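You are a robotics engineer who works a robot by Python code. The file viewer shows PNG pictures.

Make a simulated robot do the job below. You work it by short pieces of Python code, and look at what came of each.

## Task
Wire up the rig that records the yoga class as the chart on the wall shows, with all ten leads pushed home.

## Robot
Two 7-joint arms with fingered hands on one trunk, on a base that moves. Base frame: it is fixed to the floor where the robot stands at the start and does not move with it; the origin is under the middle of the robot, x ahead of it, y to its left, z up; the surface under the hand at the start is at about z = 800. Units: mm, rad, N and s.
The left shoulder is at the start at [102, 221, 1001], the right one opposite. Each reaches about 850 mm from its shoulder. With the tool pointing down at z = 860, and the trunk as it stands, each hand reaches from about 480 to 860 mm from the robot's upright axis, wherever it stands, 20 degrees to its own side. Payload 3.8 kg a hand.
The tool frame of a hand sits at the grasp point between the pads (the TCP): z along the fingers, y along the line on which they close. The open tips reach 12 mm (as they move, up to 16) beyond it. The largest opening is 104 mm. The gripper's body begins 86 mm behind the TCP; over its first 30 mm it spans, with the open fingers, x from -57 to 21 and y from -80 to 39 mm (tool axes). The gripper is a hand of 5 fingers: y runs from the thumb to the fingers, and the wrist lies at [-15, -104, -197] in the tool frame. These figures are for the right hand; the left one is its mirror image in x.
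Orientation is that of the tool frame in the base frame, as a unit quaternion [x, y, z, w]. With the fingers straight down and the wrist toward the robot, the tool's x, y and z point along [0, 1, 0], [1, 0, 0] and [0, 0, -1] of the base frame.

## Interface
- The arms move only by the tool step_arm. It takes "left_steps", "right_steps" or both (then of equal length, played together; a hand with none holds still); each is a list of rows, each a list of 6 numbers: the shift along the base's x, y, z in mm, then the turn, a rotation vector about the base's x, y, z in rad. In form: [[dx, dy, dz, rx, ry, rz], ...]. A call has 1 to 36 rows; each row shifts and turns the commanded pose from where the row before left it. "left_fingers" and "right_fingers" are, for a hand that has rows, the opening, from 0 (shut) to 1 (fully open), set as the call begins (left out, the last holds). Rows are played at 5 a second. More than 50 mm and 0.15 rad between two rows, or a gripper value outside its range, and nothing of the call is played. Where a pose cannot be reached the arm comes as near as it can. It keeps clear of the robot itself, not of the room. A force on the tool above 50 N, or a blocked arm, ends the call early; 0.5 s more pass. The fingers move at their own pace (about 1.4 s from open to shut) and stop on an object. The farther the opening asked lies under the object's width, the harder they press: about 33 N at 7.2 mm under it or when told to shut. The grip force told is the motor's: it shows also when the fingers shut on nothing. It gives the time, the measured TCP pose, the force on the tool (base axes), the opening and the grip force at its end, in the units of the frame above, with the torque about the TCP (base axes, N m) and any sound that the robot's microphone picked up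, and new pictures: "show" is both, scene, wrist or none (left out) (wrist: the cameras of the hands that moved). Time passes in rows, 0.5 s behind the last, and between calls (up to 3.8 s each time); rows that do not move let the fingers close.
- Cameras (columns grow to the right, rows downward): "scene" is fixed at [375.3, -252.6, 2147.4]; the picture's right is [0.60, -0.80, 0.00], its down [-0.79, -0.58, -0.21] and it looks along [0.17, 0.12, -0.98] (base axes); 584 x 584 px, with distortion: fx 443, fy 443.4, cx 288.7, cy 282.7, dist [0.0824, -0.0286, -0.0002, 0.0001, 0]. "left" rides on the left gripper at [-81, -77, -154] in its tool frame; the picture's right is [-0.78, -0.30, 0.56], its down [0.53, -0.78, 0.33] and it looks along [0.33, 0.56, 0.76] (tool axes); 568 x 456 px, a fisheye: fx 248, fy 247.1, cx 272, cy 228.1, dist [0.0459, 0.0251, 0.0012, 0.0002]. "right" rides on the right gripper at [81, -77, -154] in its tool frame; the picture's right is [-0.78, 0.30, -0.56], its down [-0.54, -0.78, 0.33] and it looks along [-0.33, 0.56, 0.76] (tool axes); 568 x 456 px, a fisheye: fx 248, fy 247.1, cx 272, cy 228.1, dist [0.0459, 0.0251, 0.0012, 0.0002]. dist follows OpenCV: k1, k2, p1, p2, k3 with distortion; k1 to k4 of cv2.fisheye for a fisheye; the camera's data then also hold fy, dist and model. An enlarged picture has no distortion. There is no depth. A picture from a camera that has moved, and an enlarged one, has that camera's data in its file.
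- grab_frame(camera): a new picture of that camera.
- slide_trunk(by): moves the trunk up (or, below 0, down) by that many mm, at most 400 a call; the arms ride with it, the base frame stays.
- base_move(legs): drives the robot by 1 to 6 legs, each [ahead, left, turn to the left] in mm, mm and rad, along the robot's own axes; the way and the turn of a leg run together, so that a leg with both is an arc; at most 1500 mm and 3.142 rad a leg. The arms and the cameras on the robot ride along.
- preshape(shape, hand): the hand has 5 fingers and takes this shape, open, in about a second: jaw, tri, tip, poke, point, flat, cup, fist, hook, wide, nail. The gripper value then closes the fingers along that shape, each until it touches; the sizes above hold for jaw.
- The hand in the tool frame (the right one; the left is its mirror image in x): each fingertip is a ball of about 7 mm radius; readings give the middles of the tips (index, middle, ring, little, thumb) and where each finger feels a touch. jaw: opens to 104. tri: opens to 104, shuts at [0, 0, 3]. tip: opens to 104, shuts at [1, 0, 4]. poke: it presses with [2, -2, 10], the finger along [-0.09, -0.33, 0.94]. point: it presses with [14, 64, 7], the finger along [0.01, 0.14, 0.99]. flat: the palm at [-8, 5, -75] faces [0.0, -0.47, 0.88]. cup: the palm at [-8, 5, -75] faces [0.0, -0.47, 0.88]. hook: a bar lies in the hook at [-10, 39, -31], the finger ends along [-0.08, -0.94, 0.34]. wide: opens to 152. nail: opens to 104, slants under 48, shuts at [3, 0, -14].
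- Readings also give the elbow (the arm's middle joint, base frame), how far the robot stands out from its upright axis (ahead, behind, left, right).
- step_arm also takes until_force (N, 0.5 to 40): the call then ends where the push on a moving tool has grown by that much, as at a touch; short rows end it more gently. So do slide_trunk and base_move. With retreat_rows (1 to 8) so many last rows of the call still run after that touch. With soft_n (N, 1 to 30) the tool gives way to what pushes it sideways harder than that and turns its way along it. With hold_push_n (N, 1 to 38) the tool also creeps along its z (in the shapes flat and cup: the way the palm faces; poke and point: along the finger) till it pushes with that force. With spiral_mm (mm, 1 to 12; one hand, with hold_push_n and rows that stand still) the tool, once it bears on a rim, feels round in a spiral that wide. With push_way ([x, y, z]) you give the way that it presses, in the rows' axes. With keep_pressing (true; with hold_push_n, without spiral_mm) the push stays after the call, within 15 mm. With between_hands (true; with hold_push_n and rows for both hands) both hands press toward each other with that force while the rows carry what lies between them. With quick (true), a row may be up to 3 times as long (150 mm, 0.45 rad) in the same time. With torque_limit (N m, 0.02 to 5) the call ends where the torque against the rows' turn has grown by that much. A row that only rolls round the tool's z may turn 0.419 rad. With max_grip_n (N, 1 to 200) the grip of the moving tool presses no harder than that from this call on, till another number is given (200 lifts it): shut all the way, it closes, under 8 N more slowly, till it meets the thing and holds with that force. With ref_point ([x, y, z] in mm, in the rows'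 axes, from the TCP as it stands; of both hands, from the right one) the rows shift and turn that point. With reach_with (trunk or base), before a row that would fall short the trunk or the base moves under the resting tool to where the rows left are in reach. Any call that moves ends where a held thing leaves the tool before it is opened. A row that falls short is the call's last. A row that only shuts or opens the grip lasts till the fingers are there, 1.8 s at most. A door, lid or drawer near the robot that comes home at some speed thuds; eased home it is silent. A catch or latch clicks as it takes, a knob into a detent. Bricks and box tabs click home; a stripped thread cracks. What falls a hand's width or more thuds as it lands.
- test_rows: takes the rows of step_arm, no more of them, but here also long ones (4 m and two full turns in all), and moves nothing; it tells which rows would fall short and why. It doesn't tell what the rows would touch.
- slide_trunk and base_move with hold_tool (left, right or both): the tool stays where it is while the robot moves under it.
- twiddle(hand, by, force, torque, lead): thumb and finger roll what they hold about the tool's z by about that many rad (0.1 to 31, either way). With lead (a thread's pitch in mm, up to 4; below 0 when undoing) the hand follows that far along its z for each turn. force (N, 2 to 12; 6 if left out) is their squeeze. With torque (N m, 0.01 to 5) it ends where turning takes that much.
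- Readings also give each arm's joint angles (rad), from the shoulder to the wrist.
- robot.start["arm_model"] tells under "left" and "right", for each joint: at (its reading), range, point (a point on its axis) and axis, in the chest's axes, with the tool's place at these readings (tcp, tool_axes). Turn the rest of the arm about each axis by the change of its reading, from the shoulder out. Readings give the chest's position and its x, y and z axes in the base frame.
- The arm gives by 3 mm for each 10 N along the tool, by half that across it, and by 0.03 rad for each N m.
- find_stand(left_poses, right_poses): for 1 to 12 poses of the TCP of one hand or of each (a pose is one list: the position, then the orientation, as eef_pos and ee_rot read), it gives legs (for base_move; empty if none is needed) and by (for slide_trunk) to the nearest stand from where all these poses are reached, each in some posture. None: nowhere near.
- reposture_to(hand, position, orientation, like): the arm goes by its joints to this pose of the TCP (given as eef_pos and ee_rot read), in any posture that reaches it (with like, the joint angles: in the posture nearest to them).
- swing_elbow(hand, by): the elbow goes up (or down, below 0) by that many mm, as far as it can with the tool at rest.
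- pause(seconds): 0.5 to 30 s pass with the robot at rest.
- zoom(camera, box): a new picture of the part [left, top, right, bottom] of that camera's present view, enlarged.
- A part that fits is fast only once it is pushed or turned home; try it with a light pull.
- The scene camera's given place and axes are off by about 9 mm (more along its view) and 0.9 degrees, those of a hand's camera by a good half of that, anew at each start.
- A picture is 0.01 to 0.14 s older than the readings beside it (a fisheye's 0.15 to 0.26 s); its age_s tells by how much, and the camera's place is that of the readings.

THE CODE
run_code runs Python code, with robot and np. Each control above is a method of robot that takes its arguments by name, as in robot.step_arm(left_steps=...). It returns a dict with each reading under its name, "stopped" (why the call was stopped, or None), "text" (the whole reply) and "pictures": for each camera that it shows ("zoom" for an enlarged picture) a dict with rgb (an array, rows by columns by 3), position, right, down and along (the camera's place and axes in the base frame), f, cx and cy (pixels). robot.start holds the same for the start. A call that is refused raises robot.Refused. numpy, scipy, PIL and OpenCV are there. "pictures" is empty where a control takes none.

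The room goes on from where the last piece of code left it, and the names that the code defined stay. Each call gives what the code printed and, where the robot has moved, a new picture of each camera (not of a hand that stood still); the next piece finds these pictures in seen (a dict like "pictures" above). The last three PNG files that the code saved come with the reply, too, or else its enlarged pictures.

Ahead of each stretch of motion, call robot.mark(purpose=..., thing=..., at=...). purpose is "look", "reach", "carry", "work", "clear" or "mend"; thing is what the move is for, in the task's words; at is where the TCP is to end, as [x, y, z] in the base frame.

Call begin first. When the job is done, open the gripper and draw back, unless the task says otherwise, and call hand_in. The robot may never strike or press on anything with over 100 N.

Request:
begin()

```text
The code runs in /workdir/runs/start0.
time: 0.0
left_eef_pos: [581.3, -30.7, 1204.3]
left_ee_rot: [0.708, 0.707, 0.0, 0.0]
left_force: [-1.2, 0.6, 0.1]
left_torque: [-0.03, 0.01, -0.04]
left_finger_gap: 103.4
left_finger_force: 0.0
left_shape: jaw
left_fingertips: [[-6.0, 58.5, 3.0], [10.8, 58.7, 4.0], [28.4, 60.1, 0.0], [42.8, 56.9, -18.7], [0.2, -59.6, 2.3]]
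left_joint angles: [2.569, -0.005, -1.25, 0.81, -1.78, 1.817, -2.349]
left_elbow: [325.2, 192.5, 1189.7]
right_eef_pos: [422.6, -422.2, 1195.7]
right_ee_rot: [0.707, 0.707, 0.0, 0.0]
right_force: [-0.2, -0.7, -0.4]
right_torque: [0.01, -0.02, -0.01]
right_finger_gap: 103.4
right_finger_force: 0.0
right_shape: jaw
right_fingertips: [[6.2, 58.5, 2.5], [-10.5, 59.0, 3.3], [-27.1, 59.1, -0.2], [-42.4, 57.2, -19.3], [0.0, -58.9, 1.9]]
right_joint angles: [2.845, 1.255, -1.424, 1.513, 1.646, -2.004, 0.281]
right_elbow: [164.7, -494.2, 1098.4]
trunk travel left (down, up): [-100.0, 356.0]
robot x, y, heading: [-2.8, -3.0, -0.003]
stands out: [657.0, 317.0, 305.0, 549.0]
chest position: [64.5, 0.6, 1019.5]
chest axes: [[0.9459, 0.0, -0.3246], [0.0, 1.0, 0.0001], [0.3246, -0.0001, 0.9459]]
at 0 s; pictures: scene, right, left
```

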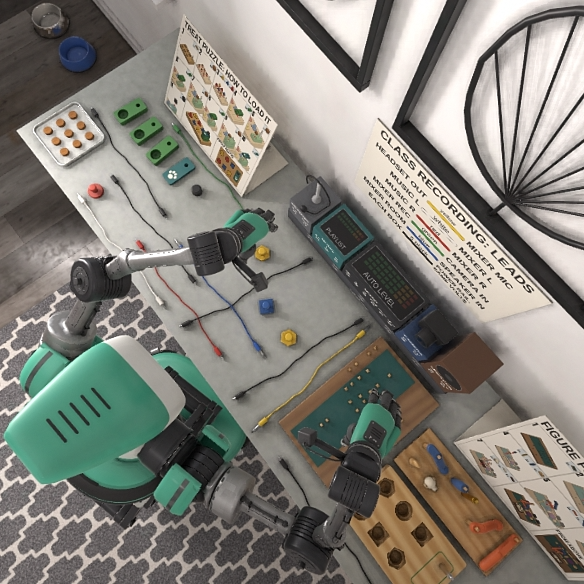

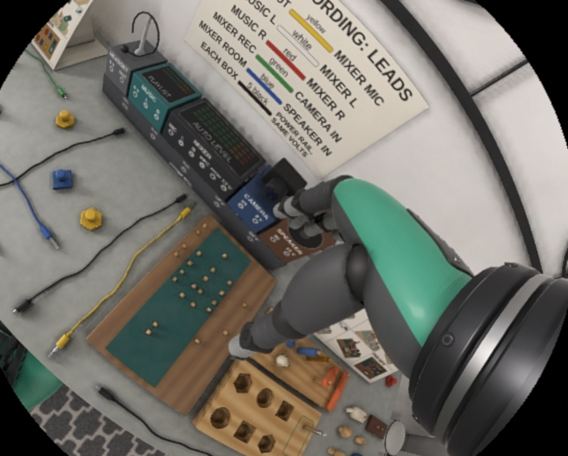

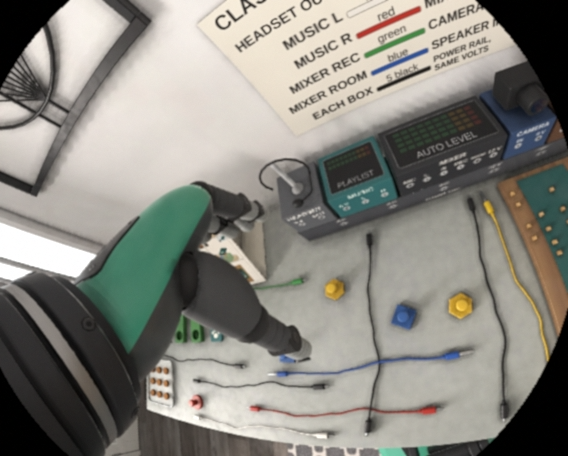

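```python
import os, json
from PIL import Image
print(robot.start.keys())
print({k:(v if k!='pictures' else None) for k,v in robot.start.items() if k not in('text',)})
for k,v in robot.start['pictures'].items():
    print(k,{a:b for a,b in v.items() if a!='rgb'})
def save(p,name): Image.fromarray(np.asarray(p['rgb']).astype('uint8')).save(name)
z=robot.zoom(camera='scene',box=[350,110,560,320]); save(z['pictures']['zoom'],'a.png')
print({a:b for a,b in z['pictures']['zoom'].items() if a!='rgb'}, z['pictures']['zoom']['rgb'].shape)
z=robot.zoom(camera='left',box=[270,100,430,260]); save(z['pictures']['zoom'],'b.png')
z=robot.zoom(camera='left',box=[400,70,560,230]); save(z['pictures']['zoom'],'c.png')
```

```text
dict_keys(['stopped', 'text', 'time', 'left_eef_pos', 'left_ee_rot', 'left_force', 'left_torque', 'left_finger_gap', 'left_finger_force', 'left_shape', 'left_fingertips', 'left_joint angles', 'left_elbow', 'right_eef_pos', 'right_ee_rot', 'right_force', 'right_torque', 'right_finger_gap', 'right_finger_force', 'right_shape', 'right_fingertips', 'right_joint angles', 'right_elbow', 'trunk travel left (down, up)', 'robot x, y, heading', 'stands out', 'chest position', 'chest axes', 'pictures', 'arm_model'])
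{'stopped': None, 'time': 0.0, 'left_eef_pos': [581.3, -30.7, 1204.3], 'left_ee_rot': [0.708, 0.707, 0.0, 0.0], 'left_force': [-1.2, 0.6, 0.1], 'left_torque': [-0.03, 0.01, -0.04], 'left_finger_gap': 103.4, 'left_finger_force': 0.0, 'left_shape': 'jaw', 'left_fingertips': [[-6.0, 58.5, 3.0], [10.8, 58.7, 4.0], [28.4, 60.1, 0.0], [42.8, 56.9, -18.7], [0.2, -59.6, 2.3]], 'left_joint angles': [2.569, -0.005, -1.25, 0.81, -1.78, 1.817, -2.349], 'left_elbow': [325.2, 192.5, 1189.7], 'right_eef_pos': [422.6, -422.2, 1195.7], 'right_ee_rot': [0.707, 0.707, 0.0, 0.0], 'right_force': [-0.2, -0.7, -0.4], 'right_torque': [0.01, -0.02, -0.01], 'right_finger_gap': 103.4, 'right_finger_force': 0.0, 'right_shape': 'jaw', 'right_fingertips': [[6.2, 58.5, 2.5], [-10.5, 59.0, 3.3], [-27.1, 59.1, -0.2], [-42.4, 57.2, -19.3], [0.0, -58.9, 1.9]], 'right_joint angles': [2.845, 1.255, -1.424, 1.513, 1.646, -2.004, 0.281], 'right_elbow': [164.7, -494.2, 1098.4], 'trunk travel left (down, up)': [-100.0, 356.0], 'robot x, y, heading': [-2.8, -3.0, -0.003], 'stands out': [657.0, 317.0, 305.0, 549.0], 'chest position': [64.5, 0.6, 1019.5], 'chest axes': [[0.9459, 0.0, -0.3246], [0.0, 1.0, 0.0001], [0.3246, -0.0001, 0.9459]], 'pictures': None, 'arm_model': {'left': {'at': [2.56878, -0.00506, -1.25035, 0.81036, -1.77954, 1.81654, -2.34852], 'range': [[-1.15192, 2.96706], [-0.40143, 2.56563], [-2.56563, 2.56563], [0.03491, 2.51327], [-2.86234, 2.86234], [-2.00713, 2.00713], [-3.00197, 3.00197]], 'point': [[41.5, 152.2, -5.3], [41.5, 221.2, -5.3], [89.0, 220.8, 68.3], [191.8, 191.7, 245.0], [227.7, 138.4, 333.1], [267.8, -15.7, 489.3], [313.4, -15.7, 458.5]], 'axis': [[0.0, -1.0, 0.0001], [-0.8405, 0.0001, 0.5418], [-0.5418, 0.0049, -0.8405], [0.7969, -0.315, -0.5155], [-0.1797, 0.691, -0.7001], [0.3992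, 0.7017, 0.5901], [-0.8284, 0.0001, 0.5602]], 'slides': [False, False, False, False, False, False, False], 'tcp': [430.6, -30.7, 336.6], 'tool_axes': [[0.0001, 1.0, -0.0002], [0.9459, 0.0, 0.3245], [0.3245, -0.0002, -0.9459]]}, 'right': {'at': [2.84454, 1.25472, -1.42489, 1.51303, 1.64532, -2.00364, 0.28135], 'range': [[-1.15192, 2.96706], [-0.40143, 2.56563], [-2.56563, 2.56563], [0.03491, 2.51327], [-2.86234, 2.86234], [-2.00713, 2.00713], [-3.00197, 3.00197]], 'point': [[41.5, -152.0, -5.3], [41.5, -221.0, -5.3], [49.4, -304.2, 20.8], [72.0, -489.4, 109.4], [89.3, -491.5, 217.1], [120.7, -435.2, 430.6], [166.3, -435.2, 399.8]], 'axis': [[0.0, -1.0, 0.0001], [0.9563, -0.0001, -0.2923], [0.0908, -0.9504, 0.2974], [-0.9865, -0.0451, 0.1571], [0.141, 0.2524, 0.9573], [0.1561, -0.9605, 0.2302], [0.8283, 0.0003, -0.5602]], 'slides': [False, False, False, False, False, False, False], 'tcp': [283.5, -420.2, 277.9], 'tool_axes': [[-0.0005, 1.0, -0.0002], [0.9459, 0.0005, 0.3244], [0.3244, 0.0, -0.9459]]}}}
scene {'position': array([ 375.3, -252.6, 2147.4]), 'right': array([ 0.5952, -0.8035,  0.    ]), 'down': array([-0.7864, -0.5825, -0.2055]), 'along': array([ 0.1651,  0.1223, -0.9787]), 'f': 443.0, 'cx': 288.7, 'cy': 282.7, 'fy': 443.4, 'dist': array([ 0.0824, -0.0286, -0.0002,  0.0001,  0.    ]), 'model': 'radial', 'age_s': 0.12}
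right {'position': array([ 345.7, -338.9, 1350.9]), 'right': array([ 0.299 , -0.7758,  0.5557]), 'down': array([-0.7759, -0.5366, -0.3316]), 'along': array([ 0.5555, -0.332 , -0.7624]), 'f': 248.0, 'cx': 272.0, 'cy': 228.1, 'fy': 247.1, 'dist': array([0.0459, 0.0251, 0.0012, 0.0002]), 'model': 'fisheye', 'age_s': 0.183}
left {'position': array([ 504.1, -112.7, 1357.8]), 'right': array([-0.2967, -0.7761, -0.5565]), 'down': array([-0.7771,  0.5349, -0.3315]), 'along': array([ 0.555 ,  0.3341, -0.7618]), 'f': 248.0, 'cx': 272.0, 'cy': 228.1, 'fy': 247.1, 'dist': array([0.0459, 0.0251, 0.0012, 0.0002]), 'model': 'fisheye', 'age_s': 0.225}
{'position': array([ 375.3, -252.6, 2147.4]), 'right': array([ 0.5952, -0.8035,  0.    ]), 'down': array([-0.7864, -0.5825, -0.2055]), 'along': array([ 0.1651,  0.1223, -0.9787]), 'f': 1246.7, 'cx': -165.4, 'cy': 479.3, 'age_s': 0.12} (584, 584, 3)
at 0 s; pictures: a.png, b.png, c.png
```

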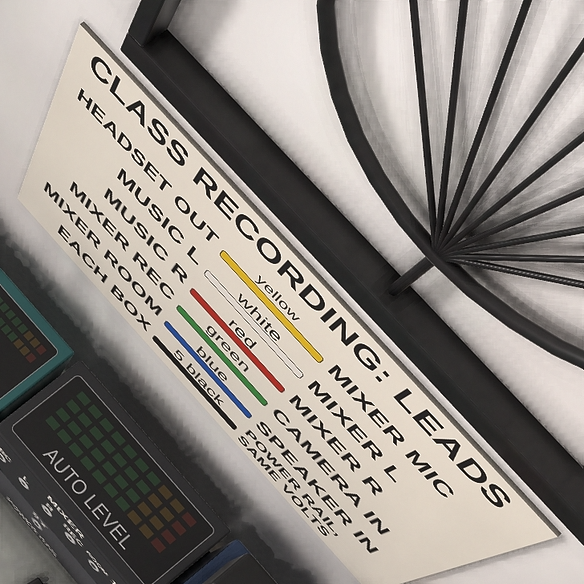

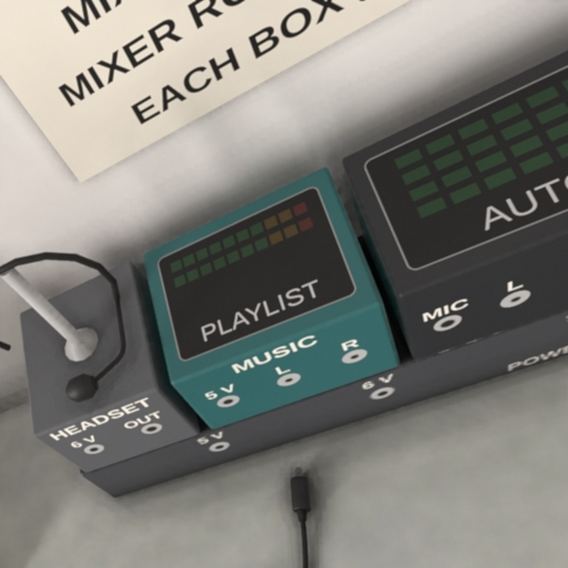

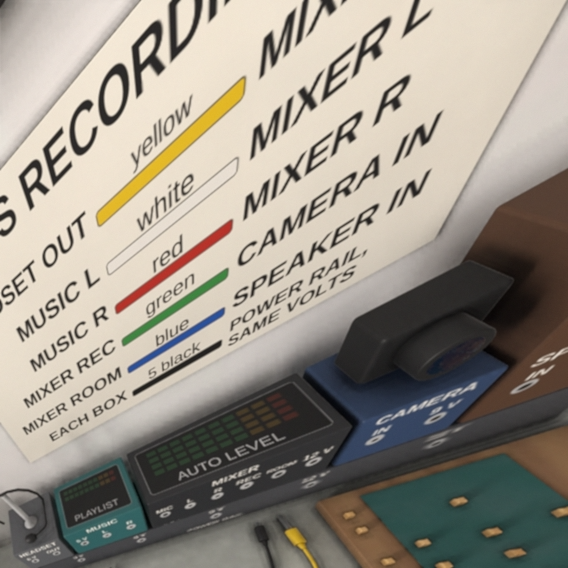

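```python
Z={}
def zoom(cam,box,name):
    z=robot.zoom(camera=cam,box=[int(round(b)) for b in box])['pictures']['zoom']; Z[name]=z; save(z,name+'.png'); return z
z=zoom('left',[395,130,505,240],'l1')
print({a:b for a,b in z.items() if a!='rgb'})
zoom('right',[160,110,270,220],'r1')
zoom('right',[215,180,325,290],'r2')
```

```text
{'position': array([ 504.1, -112.7, 1357.8]), 'right': array([-0.2967, -0.7761, -0.5565]), 'down': array([-0.7771,  0.5349, -0.3315]), 'along': array([ 0.555 ,  0.3341, -0.7618]), 'f': 731.4, 'cx': -390.5, 'cy': 463.1, 'age_s': 0.225}
at 0 s; pictures: l1.png, r1.png, r2.png
```

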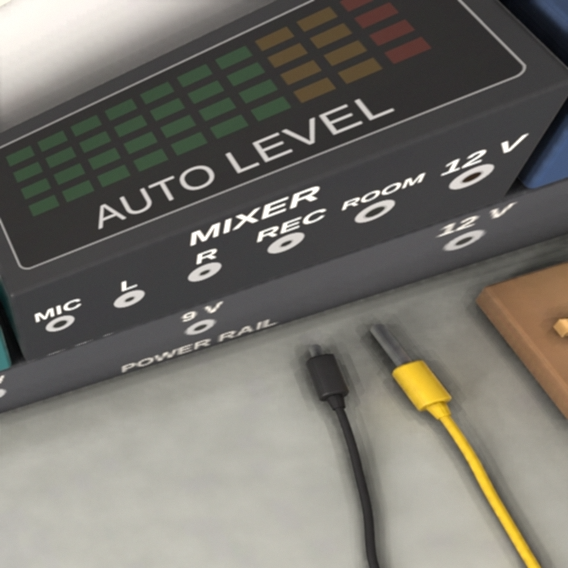

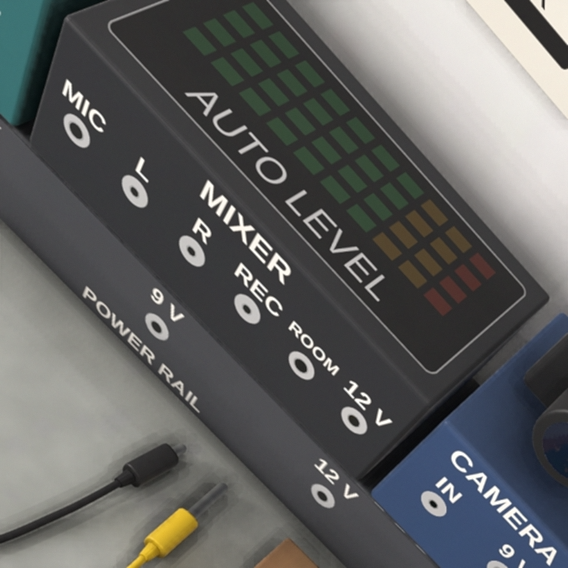

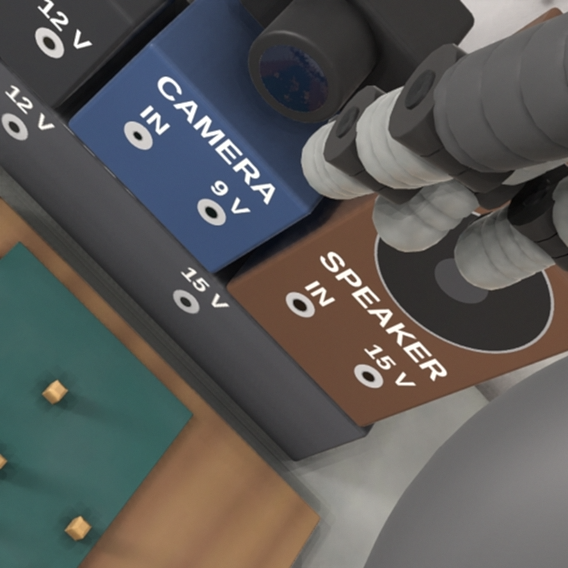

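```python
zoom('scene',[60,80,280,300],'s1')
zoom('scene',[130,220,350,440],'s2')
zoom('scene',[230,300,510,580],'s3')
```

```text
at 0 s; pictures: s1.png, s2.png, s3.png
```

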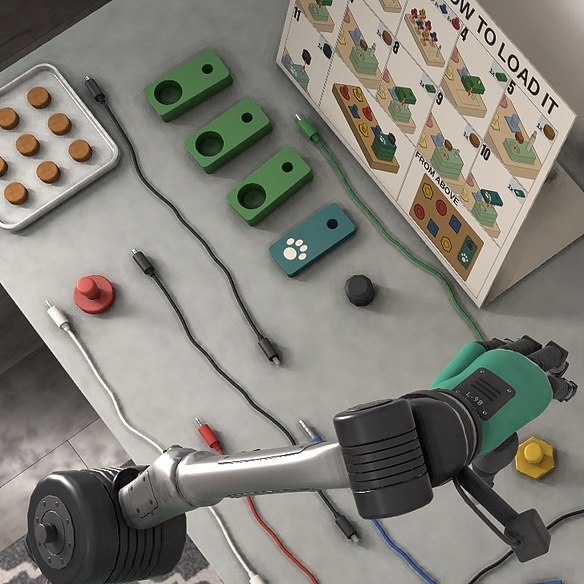

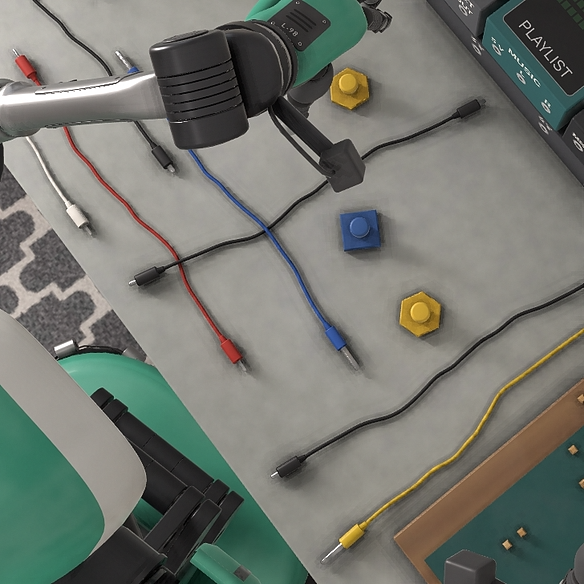

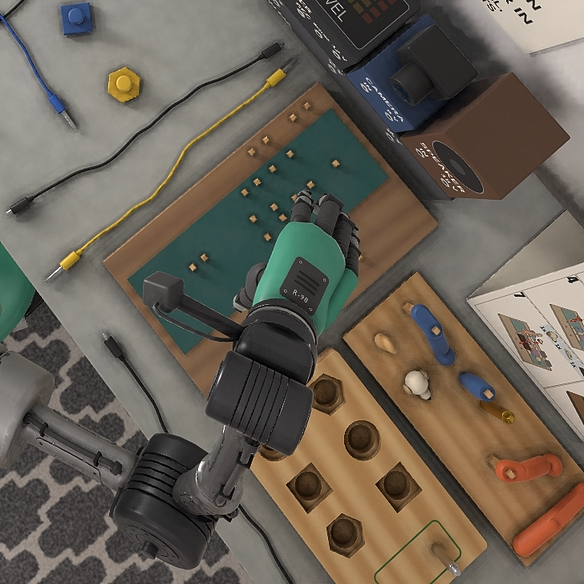

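```python
import cv2
from scipy.spatial.transform import Rotation as Rot
np.set_printoptions(precision=2,suppress=True,linewidth=160)
def camR(p): 
    M=np.array([p['right'],p['down'],p['along']]).T
    u,s,vt=np.linalg.svd(M); return u@vt
def ray(p,u,v):
    fx=p['f']; fy=p.get('fy',fx); K=np.array([[fx,0,p['cx']],[0,fy,p['cy']],[0,0,1.]])
    pt=np.array([[[u,v]]],float)
    if p.get('model')=='fisheye': xy=cv2.fisheye.undistortPoints(pt,K,np.array(p['dist']))[0,0]
    elif p.get('model')=='radial': xy=cv2.undistortPoints(pt,K,np.array(p['dist']))[0,0]
    else: xy=[(u-p['cx'])/fx,(v-p['cy'])/fy]
    d=camR(p)@np.array([xy[0],xy[1],1.]); return np.array(p['position'],float),d/np.linalg.norm(d)
def proj(p,X):
    X=np.atleast_2d(np.array(X,float)); c=(X-np.array(p['position']))@camR(p)
    fx=p['f']; fy=p.get('fy',fx)
    if p.get('model')=='fisheye':
        r=np.hypot(c[:,0],c[:,1]); th=np.arctan2(r,c[:,2]); k=p['dist']
        td=th*(1+k[0]*th**2+k[1]*th**4+k[2]*th**6+k[3]*th**8); s=td/np.maximum(r,1e-9)
        x,y=c[:,0]*s,c[:,1]*s
    else:
        x,y=c[:,0]/c[:,2],c[:,1]/c[:,2]
        if p.get('model')=='radial':
            k=p['dist']; r2=x*x+y*y; g=1+k[0]*r2+k[1]*r2**2+k[4]*r2**3
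            x,y=x*g+2*k[2]*x*y+k[3]*(r2+2*x*x), y*g+k[2]*(r2+2*y*y)+2*k[3]*x*y
    return np.stack([fx*x+p['cx'],fy*y+p['cy']],1)
def onplane(p,u,v,ax=2,val=800):
    o,d=ray(p,u,v); return o+d*(val-o[ax])/d[ax]
def tri(*obs):
    A=np.zeros((3,3)); b=np.zeros(3); rs=[ray(*o) for o in obs]
    for o,d in rs:
        M=np.eye(3)-np.outer(d,d); A+=M; b+=M@o
    X=np.linalg.solve(A,b); return X,[round(float(np.linalg.norm(np.cross(X-o,d))),1) for o,d in rs]
def ortho(p,origin,eu,ev,w,h,s=1.0):
    uu,vv=np.meshgrid(np.arange(w)/s,np.arange(h)/s)
    X=np.array(origin,float)+uu.reshape(-1,1)*np.array(eu)+vv.reshape(-1,1)*np.array(ev)
    q=proj(p,X).astype(np.float32).reshape(h,w,2)
    rgb=np.asarray(p['rgb']).astype('uint8')
    ok=(q[...,0]>=0)&(q[...,1]>=0)&(q[...,0]<rgb.shape[1]-1)&(q[...,1]<rgb.shape[0]-1)
    return cv2.remap(rgb,q[...,0],q[...,1],cv2.INTER_CUBIC),ok
def mosaic(z=803,x0=900,y0=750,w=1600,h=700,s=1.0,step=130,cam='scene'):
    out=np.zeros((int(h*s),int(w*s),3),'uint8')
    base=robot.grab_frame(camera=cam)['pictures'][cam]
    im,ok=ortho(base,[x0,y0,z],[0,-1,0],[-1,0,0],int(w*s),int(h*s),s); out[ok]=im[ok]
    c=proj(base,[[x0,y0,z],[x0-h,y0,z],[x0,y0-w,z],[x0-h,y0-w,z]])
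    for l in range(0,584,step):
        for t in range(0,584,step):
            l2,t2=min(l,584-step-16),min(t,584-step-16)
            P=onplane(base,l2+step/2,t2+step/2,2,z)
            if not(x0-h-200<P[0]<x0+200 and y0-w-200<P[1]<y0+200): continue
            zz=robot.zoom(camera=cam,box=[l2,t2,l2+step+16,t2+step+16])['pictures']['zoom']
            im,ok=ortho(zz,[x0,y0,z],[0,-1,0],[-1,0,0],int(w*s),int(h*s),s); out[ok]=im[ok]
    return out
def grid(out,x0,y0,s,g=100):
    o=out.copy(); h,w=o.shape[:2]
    for y in np.arange(np.floor(y0/g)*g,y0-w/s,-g):
        u=int((y0-y)*s); 
        for v in range(0,h,6): o[v:v+1,u]=(255,0,255)
        cv2.putText(o,str(int(y)),(u+2,12),0,0.4,(255,255,0),1)
    for x in np.arange(np.floor(x0/g)*g,x0-h/s,-g):
        v=int((x0-x)*s)
        o[v,::6]=(255,0,255); cv2.putText(o,str(int(x)),(2,v-2),0,0.4,(255,255,0),1)
    return o
M0=mosaic()
Image.fromarray(grid(M0,900,750,1)).save('m.png')
print(tri((Z['l1'],60,322),(Z['r1'],77,129)))
print(tri((Z['l1'],470,177),(Z['r1'],353,420)))
print(tri((Z['l1'],201,327),(Z['r1'],157,326)))
print(tri((Z['l1'],463,239),(Z['r1'],323,495)))
print(tri((Z['l1'],326,377),(Z['r1'],151,464)))
print(tri((Z['l1'],422,386),(Z['r1'],172,531)))
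```

```text
(array([ 724.83, -216.94,  915.39]), [1.3, 1.3])
(array([ 681.32, -386.5 ,  911.11]), [0.3, 0.3])
(array([ 707.07, -286.33,  848.55]), [0.6, 0.6])
(array([ 678.89, -400.31,  845.72]), [0.1, 0.1])
(array([ 655.73, -321.35,  816.14]), [0.4, 0.4])
(array([ 627.89, -347.79,  817.28]), [0.4, 0.4])
at 0 s; pictures: m.png
```

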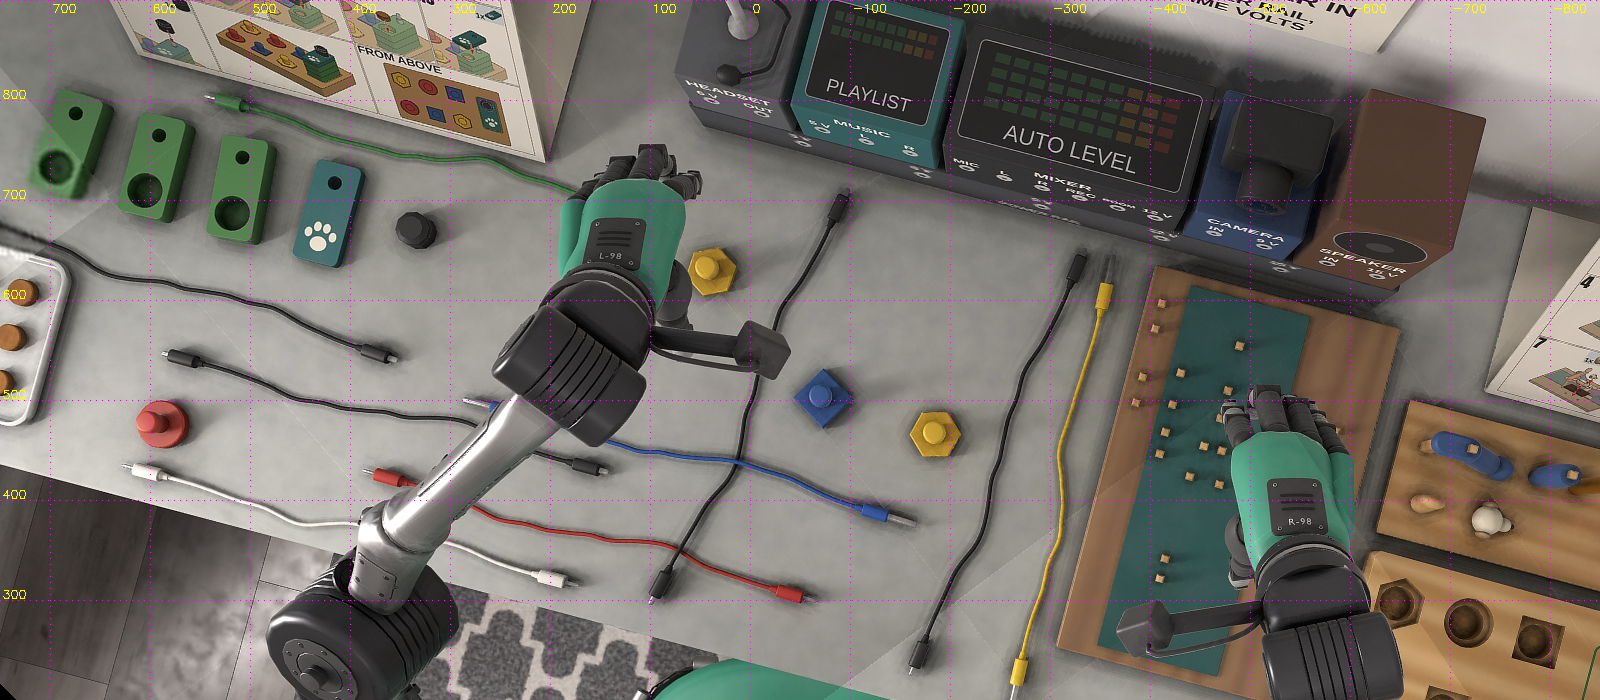

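```python
zoom('right',[85,40,195,150],'r0')
zoom('left',[275,160,385,270],'l0')
zoom('left',[470,90,568,188],'l2')
```

```text
at 0 s; pictures: r0.png, l0.png, l2.png
```

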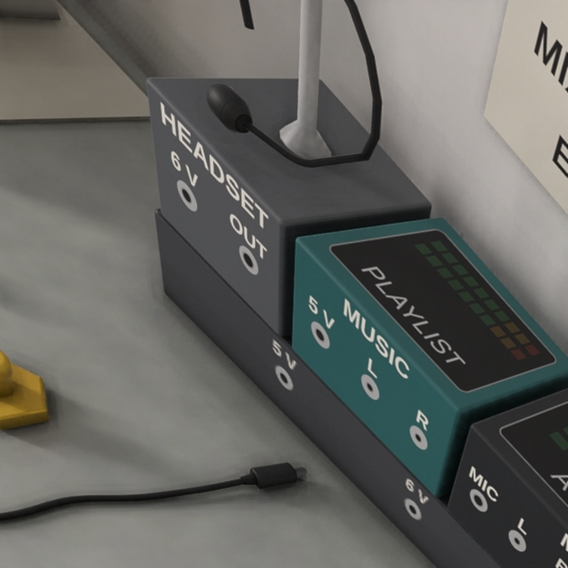

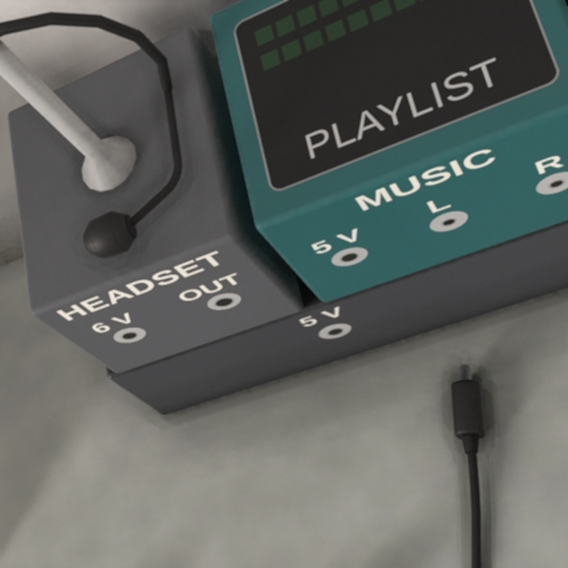

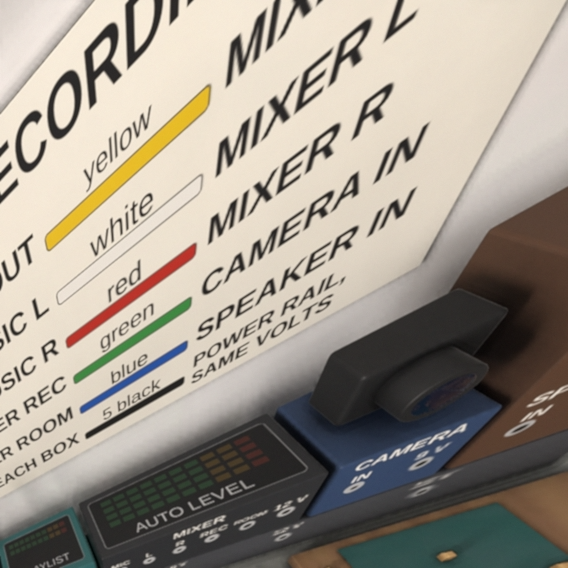

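```python
TH=np.radians(-14.4)
def setTH(th):
    global TH,N,L,UP,RT
    TH=th; N=np.array([np.cos(TH),np.sin(TH),0]); L=np.array([-np.sin(TH),np.cos(TH),0]); UP=np.array([0,0,1.]); RT=np.array([N,L,UP]).T
setTH(TH)
def B(s,t=None,z=None):
    v=np.array(s if t is None else [s,t,z],float); return v@RT.T
def T(P): return np.array(P,float)@RT
def tmosaic(z=812,s0=900,t0=1050,w=2100,h=750,sc=0.8,step=110,cam='scene',fix=None):
    W,H=int(w*sc),int(h*sc)
    out=np.zeros((H,W,3),'uint8'); fix=fix or (lambda p:p)
    base=fix(robot.grab_frame(camera=cam)['pictures'][cam])
    im,ok=ortho(base,B(s0,t0,z),-L,-N,W,H,sc); out[ok]=im[ok]
    c=proj(base,[B(s0-a*h,t0-b*w,z) for a in np.linspace(0,1,30) for b in np.linspace(0,1,60)])
    for l in range(0,584,step):
        for t in range(0,584,step):
            l2,t2=min(l,584-step-12),min(t,584-step-12)
            if not np.any((c[:,0]>l2)&(c[:,0]<l2+step+12)&(c[:,1]>t2)&(c[:,1]<t2+step+12)): continue
            zz=fix(robot.zoom(camera=cam,box=[l2,t2,l2+step+12,t2+step+12])['pictures']['zoom'])
            im,ok=ortho(zz,B(s0,t0,z),-L,-N,W,H,sc); out[ok]=im[ok]
    return grid(out,s0,t0,sc)
M1=tmosaic(); Image.fromarray(M1).save('m.png')
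```

```text
at 0 s; pictures: m.png
```

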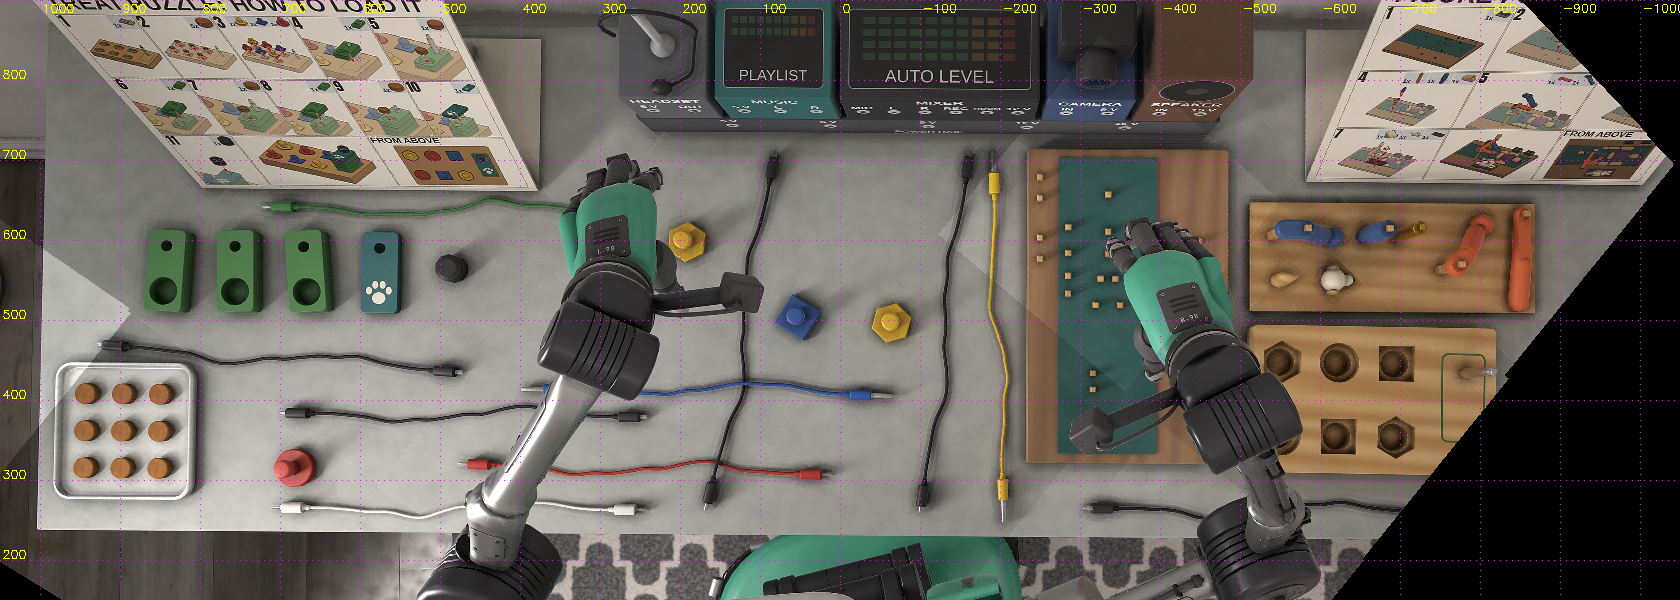

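```python
def zoomat(cam,P,half=48,base=None,name='z'):
    base=base or robot.grab_frame(camera=cam)['pictures'][cam]
    u,v=proj(base,P)[0]; H,W=base['rgb'].shape[:2]
    l=int(np.clip(round(u-half),0,W-2*half)); t=int(np.clip(round(v-half),0,H-2*half))
    z=robot.zoom(camera=cam,box=[l,t,l+2*half,t+2*half])['pictures']['zoom']; Z[name]=z; return z
def patch(p,c,half=35,sc=5,z=None):
    im,ok=ortho(p,B(c[0]+half,c[1]+half,c[2]),-L,-N,2*half*sc,2*half*sc,sc); im[~ok]=0
    im=(255*(im/255.)**0.7).astype('uint8')
    for k in range(-half//10*10,half+1,10):
        a=int((half-k)*sc)
        if 0<=a<2*half*sc: im[a,::8]=(255,0,255); im[::8,a]=(255,0,255)
    cv2.putText(im,'%d,%d'%(c[0],c[1]),(2,12),0,0.45,(255,255,0),1)
    return im
def sheet(ims,cols=4):
    h=max(i.shape[0] for i in ims); w=max(i.shape[1] for i in ims)
    rows=(len(ims)+cols-1)//cols; o=np.zeros((rows*h,cols*w,3),'uint8')
    for k,i in enumerate(ims): o[k//cols*h:k//cols*h+i.shape[0],k%cols*w:k%cols*w+i.shape[1]]=i
    return o
cs=[(690,-158),(282,-103),(675,-192),(280,-203),(688,85),(285,165),(408,-32),(308,35),(420,121),(322,152),(642,695),(263,270)]
ims=[patch(zoomat('scene',B(c[0],c[1],812)),(c[0],c[1],812)) for c in cs]
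Image.fromarray(sheet(ims)).save('a.png')
for nm,a,b in [('H6',('r0',187,194),('l0',129,335)),('HOUT',('r0',249,260),('l0',224,301)),('M5',('r0',320,335),('l0',349,257)),('ML',('r0',370,386),('l0',449,222)),('MR',('r0',419,437),('l0',555,183)),('P5',('r0',284,377),('l0',335,331)),
  ('MIC',('l1',60,322),('r1',77,129)),('XL',('l1',129,298),('r1',135,190)),('XR',('l1',204,272),('r1',191,250)),('REC',('l1',285,243),('r1',247,308)),('ROOM',('l1',374,211),('r1',301,365)),('X12',('l1',470,177),('r1',353,420)),('P9',('l1',201,327),('r1',157,326)),('P12',('l1',463,239),('r1',323,495)),
  ('CIN',('l2',355,488),('r2',139,135)),('C9',('l2',422,463),('r2',211,211)),('SIN',('l2',520,430),('r2',300,304))]:
    X,e=tri((Z[a[0]],a[1],a[2]),(Z[b[0]],b[1],b[2])); print(nm,T(X),e)
```

```text
H6 [756.24 206.32 918.43] [3.0, 3.0]
HOUT [756.6  160.22 916.7 ] [2.8, 2.8]
M5 [756.38 104.41 915.6 ] [2.4, 2.4]
ML [755.48  63.3  916.61] [1.7, 1.7]
MR [756.76  23.19 914.5 ] [1.4, 1.4]
P5 [756.94 132.29 851.53] [2.7, 2.7]
MIC [756.01 -29.86 915.39] [1.3, 1.3]
XL [755.99 -64.57 914.43] [0.9, 0.9]
XR [755.73 -99.48 913.47] [0.6, 0.6]
REC [ 756.11 -134.61  912.5 ] [0.2, 0.2]
ROOM [ 756.12 -169.96  911.85] [0.0, 0.0]
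X12 [ 756.03 -204.92  911.11] [0.3, 0.3]
P9 [ 756.07 -101.49  848.55] [0.6, 0.6]
P12 [ 757.12 -218.9   845.72] [0.1, 0.1]
CIN [ 754.51 -260.26  911.94] [1.5, 1.5]
C9 [ 754.67 -306.8   911.79] [1.2, 1.2]
SIN [ 754.18 -365.66  909.97] [2.7, 2.7]
at 0 s; pictures: a.png
```

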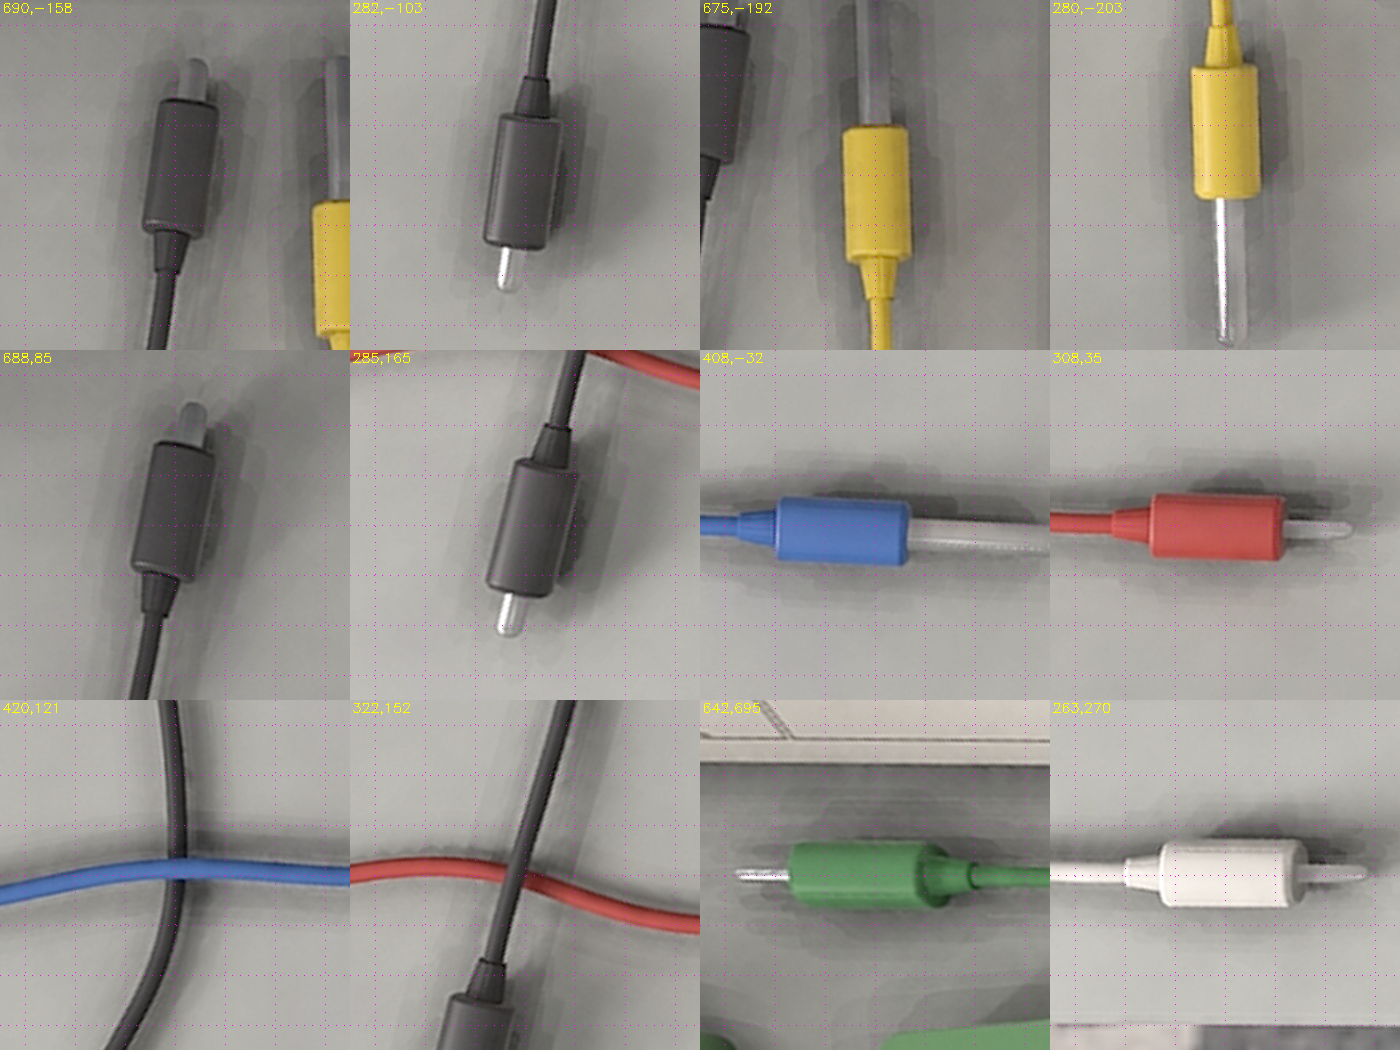

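```python
robot.mark(purpose="reach",thing="black power lead",at=[655,-321,815])
r=robot.preshape(shape='tip',hand='right'); print(r['text'])
r=robot.preshape(shape='tip',hand='left'); print(r['text'])
last=r
```

```text
time: 0.9
left_eef_pos: [581.1, -30.2, 1207.8]
left_ee_rot: [0.708, 0.707, 0.0, 0.0]
left_force: [0.0, 0.5, 0.2]
left_torque: [0.01, 0.0, -0.02]
left_finger_gap: 103.4
left_finger_force: 0.2
left_shape: jaw
left_fingertips: [[-6.0, 58.5, 3.0], [10.8, 58.7, 4.0], [28.4, 60.1, 0.0], [42.8, 56.9, -18.7], [0.2, -59.6, 2.3]]
left_joint angles: [2.58, -0.017, -1.25, 0.784, -1.778, 1.819, -2.361]
left_elbow: [324.2, 187.5, 1190.8]
right_eef_pos: [422.8, -420.3, 1200.4]
right_ee_rot: [0.707, 0.707, 0.0, 0.0]
right_force: [-0.7, -0.2, -0.5]
right_torque: [-0.01, 0.0, 0.02]
right_finger_gap: 103.1
right_finger_force: 0.1
right_shape: tip
right_fingertips: [[0.7, 57.9, 2.9], [-8.5, -4.1, -43.3], [-24.7, -8.1, -49.9], [-36.0, -9.0, -55.9], [0.0, -58.9, 1.9]]
right_joint angles: [2.85, 1.241, -1.422, 1.497, 1.644, -2.011, 0.279]
right_elbow: [169.0, -483.2, 1104.5]
trunk travel left (down, up): [-100.0, 356.0]
robot x, y, heading: [-2.8, -3.0, -0.003]
stands out: [657.0, 317.0, 305.0, 548.0]
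chest position: [64.4, 0.6, 1019.5]
chest axes: [[0.9459, 0.0, -0.3245], [0.0, 1.0, 0.0001], [0.3245, -0.0001, 0.9459]]
time: 1.8
left_eef_pos: [581.1, -30.0, 1207.9]
left_ee_rot: [0.708, 0.707, 0.0, 0.0]
left_force: [0.0, 1.4, 0.1]
left_torque: [0.03, -0.02, -0.03]
left_finger_gap: 103.1
left_finger_force: 0.1
left_shape: tip
left_fingertips: [[-1.2, 58.1, 2.8], [8.5, -4.3, -43.4], [25.5, -7.9, -51.3], [36.3, -8.9, -55.0], [0.2, -59.6, 2.3]]
left_joint angles: [2.58, -0.016, -1.25, 0.784, -1.778, 1.819, -2.361]
left_elbow: [324.2, 187.5, 1190.8]
right_eef_pos: [422.8, -420.4, 1200.3]
right_ee_rot: [0.707, 0.707, 0.0, 0.0]
right_force: [-0.1, -0.2, 0.3]
right_torque: [-0.03, -0.01, 0.0]
right_finger_gap: 103.9
right_finger_force: 0.0
right_shape: tip
right_fingertips: [[0.6, 58.8, 2.5], [-9.4, -4.1, -47.2], [-25.1, -7.6, -54.7], [-35.9, -8.6, -62.4], [-0.3, -59.2, 1.9]]
right_joint angles: [2.85, 1.241, -1.422, 1.497, 1.644, -2.011, 0.279]
right_elbow: [169.0, -483.2, 1104.5]
trunk travel left (down, up): [-100.0, 356.0]
robot x, y, heading: [-2.8, -3.0, -0.003]
stands out: [648.0, 317.0, 305.0, 548.0]
chest position: [64.4, 0.6, 1019.5]
chest axes: [[0.9459, 0.0, -0.3245], [0.0, 1.0, 0.0001], [0.3245, -0.0001, 0.9459]]
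at 2 s; pictures: scene, right, left
```

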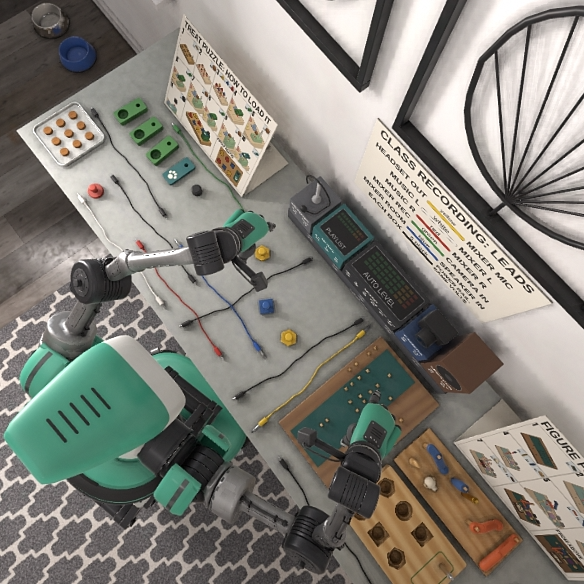

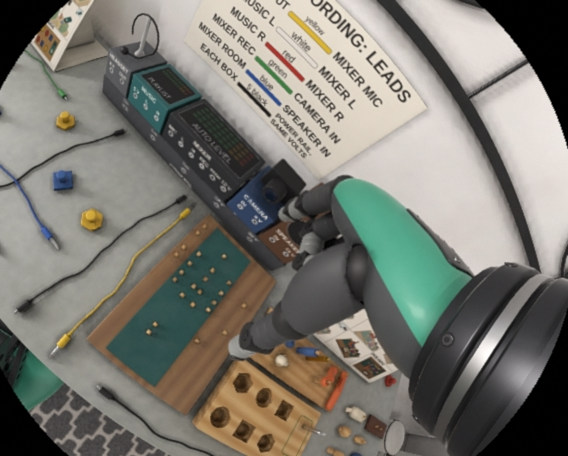

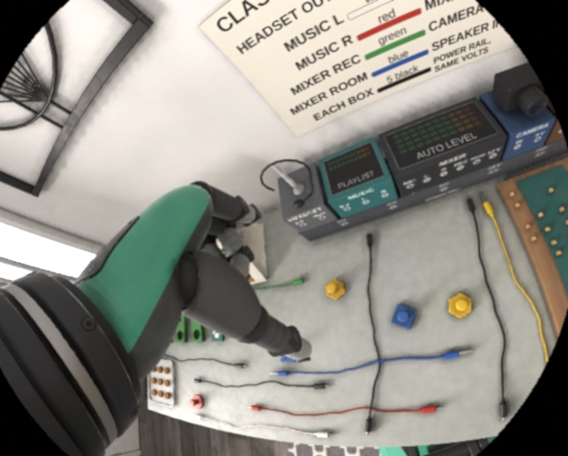

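```python
from scipy.optimize import least_squares
AM=robot.start['arm_model']
def rotm(ax,a):
    x,y,z=ax; c,s=np.cos(a),np.sin(a); C=1-c
    return np.array([[c+x*x*C,x*y*C-z*s,x*z*C+y*s],[y*x*C+z*s,c+y*y*C,y*z*C-x*s],[z*x*C-y*s,z*y*C+x*s,c+z*z*C]])
MD={}
for h in('left','right'):
    m=AM[h]; ax=np.array(m['axis']); ax/=np.linalg.norm(ax,axis=1)[:,None]
    u,s_,vt=np.linalg.svd(np.array(m['tool_axes']).T)
    MD[h]=dict(q0=np.array(m['at']),lo=np.array(m['range'])[:,0],hi=np.array(m['range'])[:,1],pt=np.array(m['point']),ax=ax,tcp=np.array(m['tcp']),R=u@vt)
def fk(h,q,ch):
    m=MD[h]; R=ch[1].copy(); p=ch[0].copy(); P=[];A=[]
    for i in range(7):
        P.append(p+R@m['pt'][i]); A.append(R@m['ax'][i])
        Ri=rotm(m['ax'][i],q[i]-m['q0'][i]); p=p+R@(m['pt'][i]-Ri@m['pt'][i]); R=R@Ri
    return p+R@m['tcp'],R@m['R'],np.array(P),np.array(A)
def chest_of(r): 
    u,s_,vt=np.linalg.svd(np.array(r['chest axes']).T); return np.array(r['chest position'],float),u@vt
CH=chest_of(last)
for h in MD:
    p,R,P,A=fk(h,last[h+'_joint angles'],CH); print(h,p,last[h+'_eef_pos'],P[3],last[h+'_elbow'],np.linalg.norm(P[3]-P[1]),np.linalg.norm(P[5]-P[3]))
def Rg(h,yaw,tilt=25,roll=0):
    y,g=np.radians(yaw),np.radians(tilt); a=np.cos(y)*N+np.sin(y)*L
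    z=np.sin(g)*a-np.cos(g)*UP; e=np.cos(g)*a+np.sin(g)*UP
    x=e if h=='right' else -e
    return rotm(a,np.radians(roll))@np.array([x,np.cross(z,x),z]).T
def ik(h,p,R,ch,q,it=60,cen=0.05):
    m=MD[h]; q=np.array(q,float); mid=(m['lo']+m['hi'])/2; hw=(m['hi']-m['lo'])/2
    for k in range(it):
        pp,RR,P,A=fk(h,q,ch)
        e=np.r_[(p-pp)/300,Rot.from_matrix(R@RR.T).as_rotvec()]
        J=np.r_[np.cross(A,pp-P).T/300,A.T]
        Ji=J.T@np.linalg.inv(J@J.T+1e-3*np.eye(6))
        x=(q-mid)/hw; g=-cen*4*x**3/hw if k<it-8 else 0*x
        dq=Ji@e+(np.eye(7)-Ji@J)@g
        n=np.abs(dq).max(); q=np.clip(q+dq*min(1,0.35/max(n,1e-9)),m['lo'],m['hi'])
    pp,RR,P,A=fk(h,q,ch)
    err=np.linalg.norm(p-pp)+300*np.linalg.norm(Rot.from_matrix(R@RR.T).as_rotvec())
    return q,err,np.minimum(q-m['lo'],m['hi']-q).min(),P
def chest_at(s,t,head=0,dz=0,pitch=0.3305,cx=67.2):
    Rb=rotm(UP,TH+np.radians(head)); return B(s,t,0)+Rb@np.array([cx,3.6,1019.5+dz]),Rb@rotm([0,1,0],pitch)
rng=np.random.default_rng(0)
def sols(h,p,R,ch,n=14):
    out=[]
    for k in range(n):
        q,e,mg,P=ik(h,p,R,ch,rng.uniform(MD[h]['lo'],MD[h]['hi']),it=90,cen=0.15)
        if e<2 and not any(np.abs(q-o[0]).max()<0.6 for o in out): out.append((q,mg,T(P[3]),T(P[5])))
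    return sorted(out,key=lambda o:-o[1])
import time; t0=time.time()
ch=chest_at(0,0)
for nm,p,yaw in [('ins',(740,-100,850),0),('ins',(740,-250,912),0),('-l',(400,-210,812),-90),('-l',(270,-210,812),-90),('-l',(640,-210,812),-90),('-n',(300,-200,812),180),('+l',(400,-200,812),90)]:
    print(nm,p)
    for o in sols('right',B(p),Rg('right',yaw),ch): print('   ',o[0],round(o[1],2),o[2].round(),o[3].round())
print(time.time()-t0)
```

```text
left [ 580.19  -29.84 1202.76] [581.1, -30.0, 1207.9] [ 322.93  189.09 1191.31] [324.2, 187.5, 1190.8] 293.4457858980383 329.35277665207235
right [ 422.16 -418.74 1195.09] [422.8, -420.4, 1200.3] [ 169.52 -487.16 1102.95] [169.0, -483.2, 1104.5] 293.4704584067513 329.3611489965031
ins (740, -100, 850)
    [ 2.1   0.07 -1.89  0.91 -1.95  1.68 -0.63] 0.33 [ 394. -209. 1050.] [ 643.    4. 1022.]
    [ 1.6  -0.04 -0.84  0.91  0.03 -1.94  2.13] 0.06 [ 388. -184.  933.] [ 643.    4. 1022.]
    [ 1.42 -0.36 -0.15  0.91  2.33  1.82 -1.33] 0.04 [ 359. -109.  901.] [ 643.    4. 1022.]
ins (740, -250, 912)
    [ 2.21  0.47 -1.84  1.17 -2.02  1.67 -0.8 ] 0.34 [ 367. -325. 1078.] [ 643. -146. 1084.]
    [ 1.43 -0.23  0.1   1.17  2.23  1.77 -1.73] 0.17 [ 372. -153.  898.] [ 643. -146. 1084.]
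    [ 1.87  0.46 -1.25  1.17  0.62 -1.88  2.16] 0.12 [ 379. -323. 1001.] [ 643. -146. 1084.]
    [ 1.45  0.03 -0.28  1.17 -0.47 -1.93  1.61] 0.08 [ 380. -219.  900.] [ 643. -146. 1084.]
-l (400, -210, 812)
    [ 2.17  0.72 -1.92  1.88 -0.99  1.97  1.31] 0.04 [ 337. -388. 1054.] [ 504. -113.  984.]
    [-0.67  2.57  0.86  1.88 -0.82  1.77  1.14] 0.0 [ 332. -358. 1123.] [ 505. -114.  985.]
-l (270, -210, 812)
    [-0.6   2.38  0.9   2.37  2.34 -1.64 -1.7 ] 0.14 [ 298. -403. 1122.] [ 374. -113.  984.]
    [ 2.06  0.92 -1.79  2.37 -0.94  1.89  1.65] 0.12 [ 303. -432. 1027.] [ 374. -113.  984.]
-l (640, -210, 812)
-n (300, -200, 812)
    [ 0.17  1.96 -0.02  2.31 -0.56  1.14  2.1 ] 0.2 [ 152. -487. 1106.] [ 397. -304.  984.]
    [ 1.08  1.55 -0.8   2.31 -0.87  1.38  2.39] 0.2 [ 139. -509.  995.] [ 397. -304.  984.]
    [ 0.06  1.65  0.19  2.31  2.34 -1.32 -0.81] 0.2 [ 141. -508. 1021.] [ 397. -304.  984.]
+l (400, -200, 812)
6.888286590576172
at 2 s; pictures: none, as the robot has not moved
```

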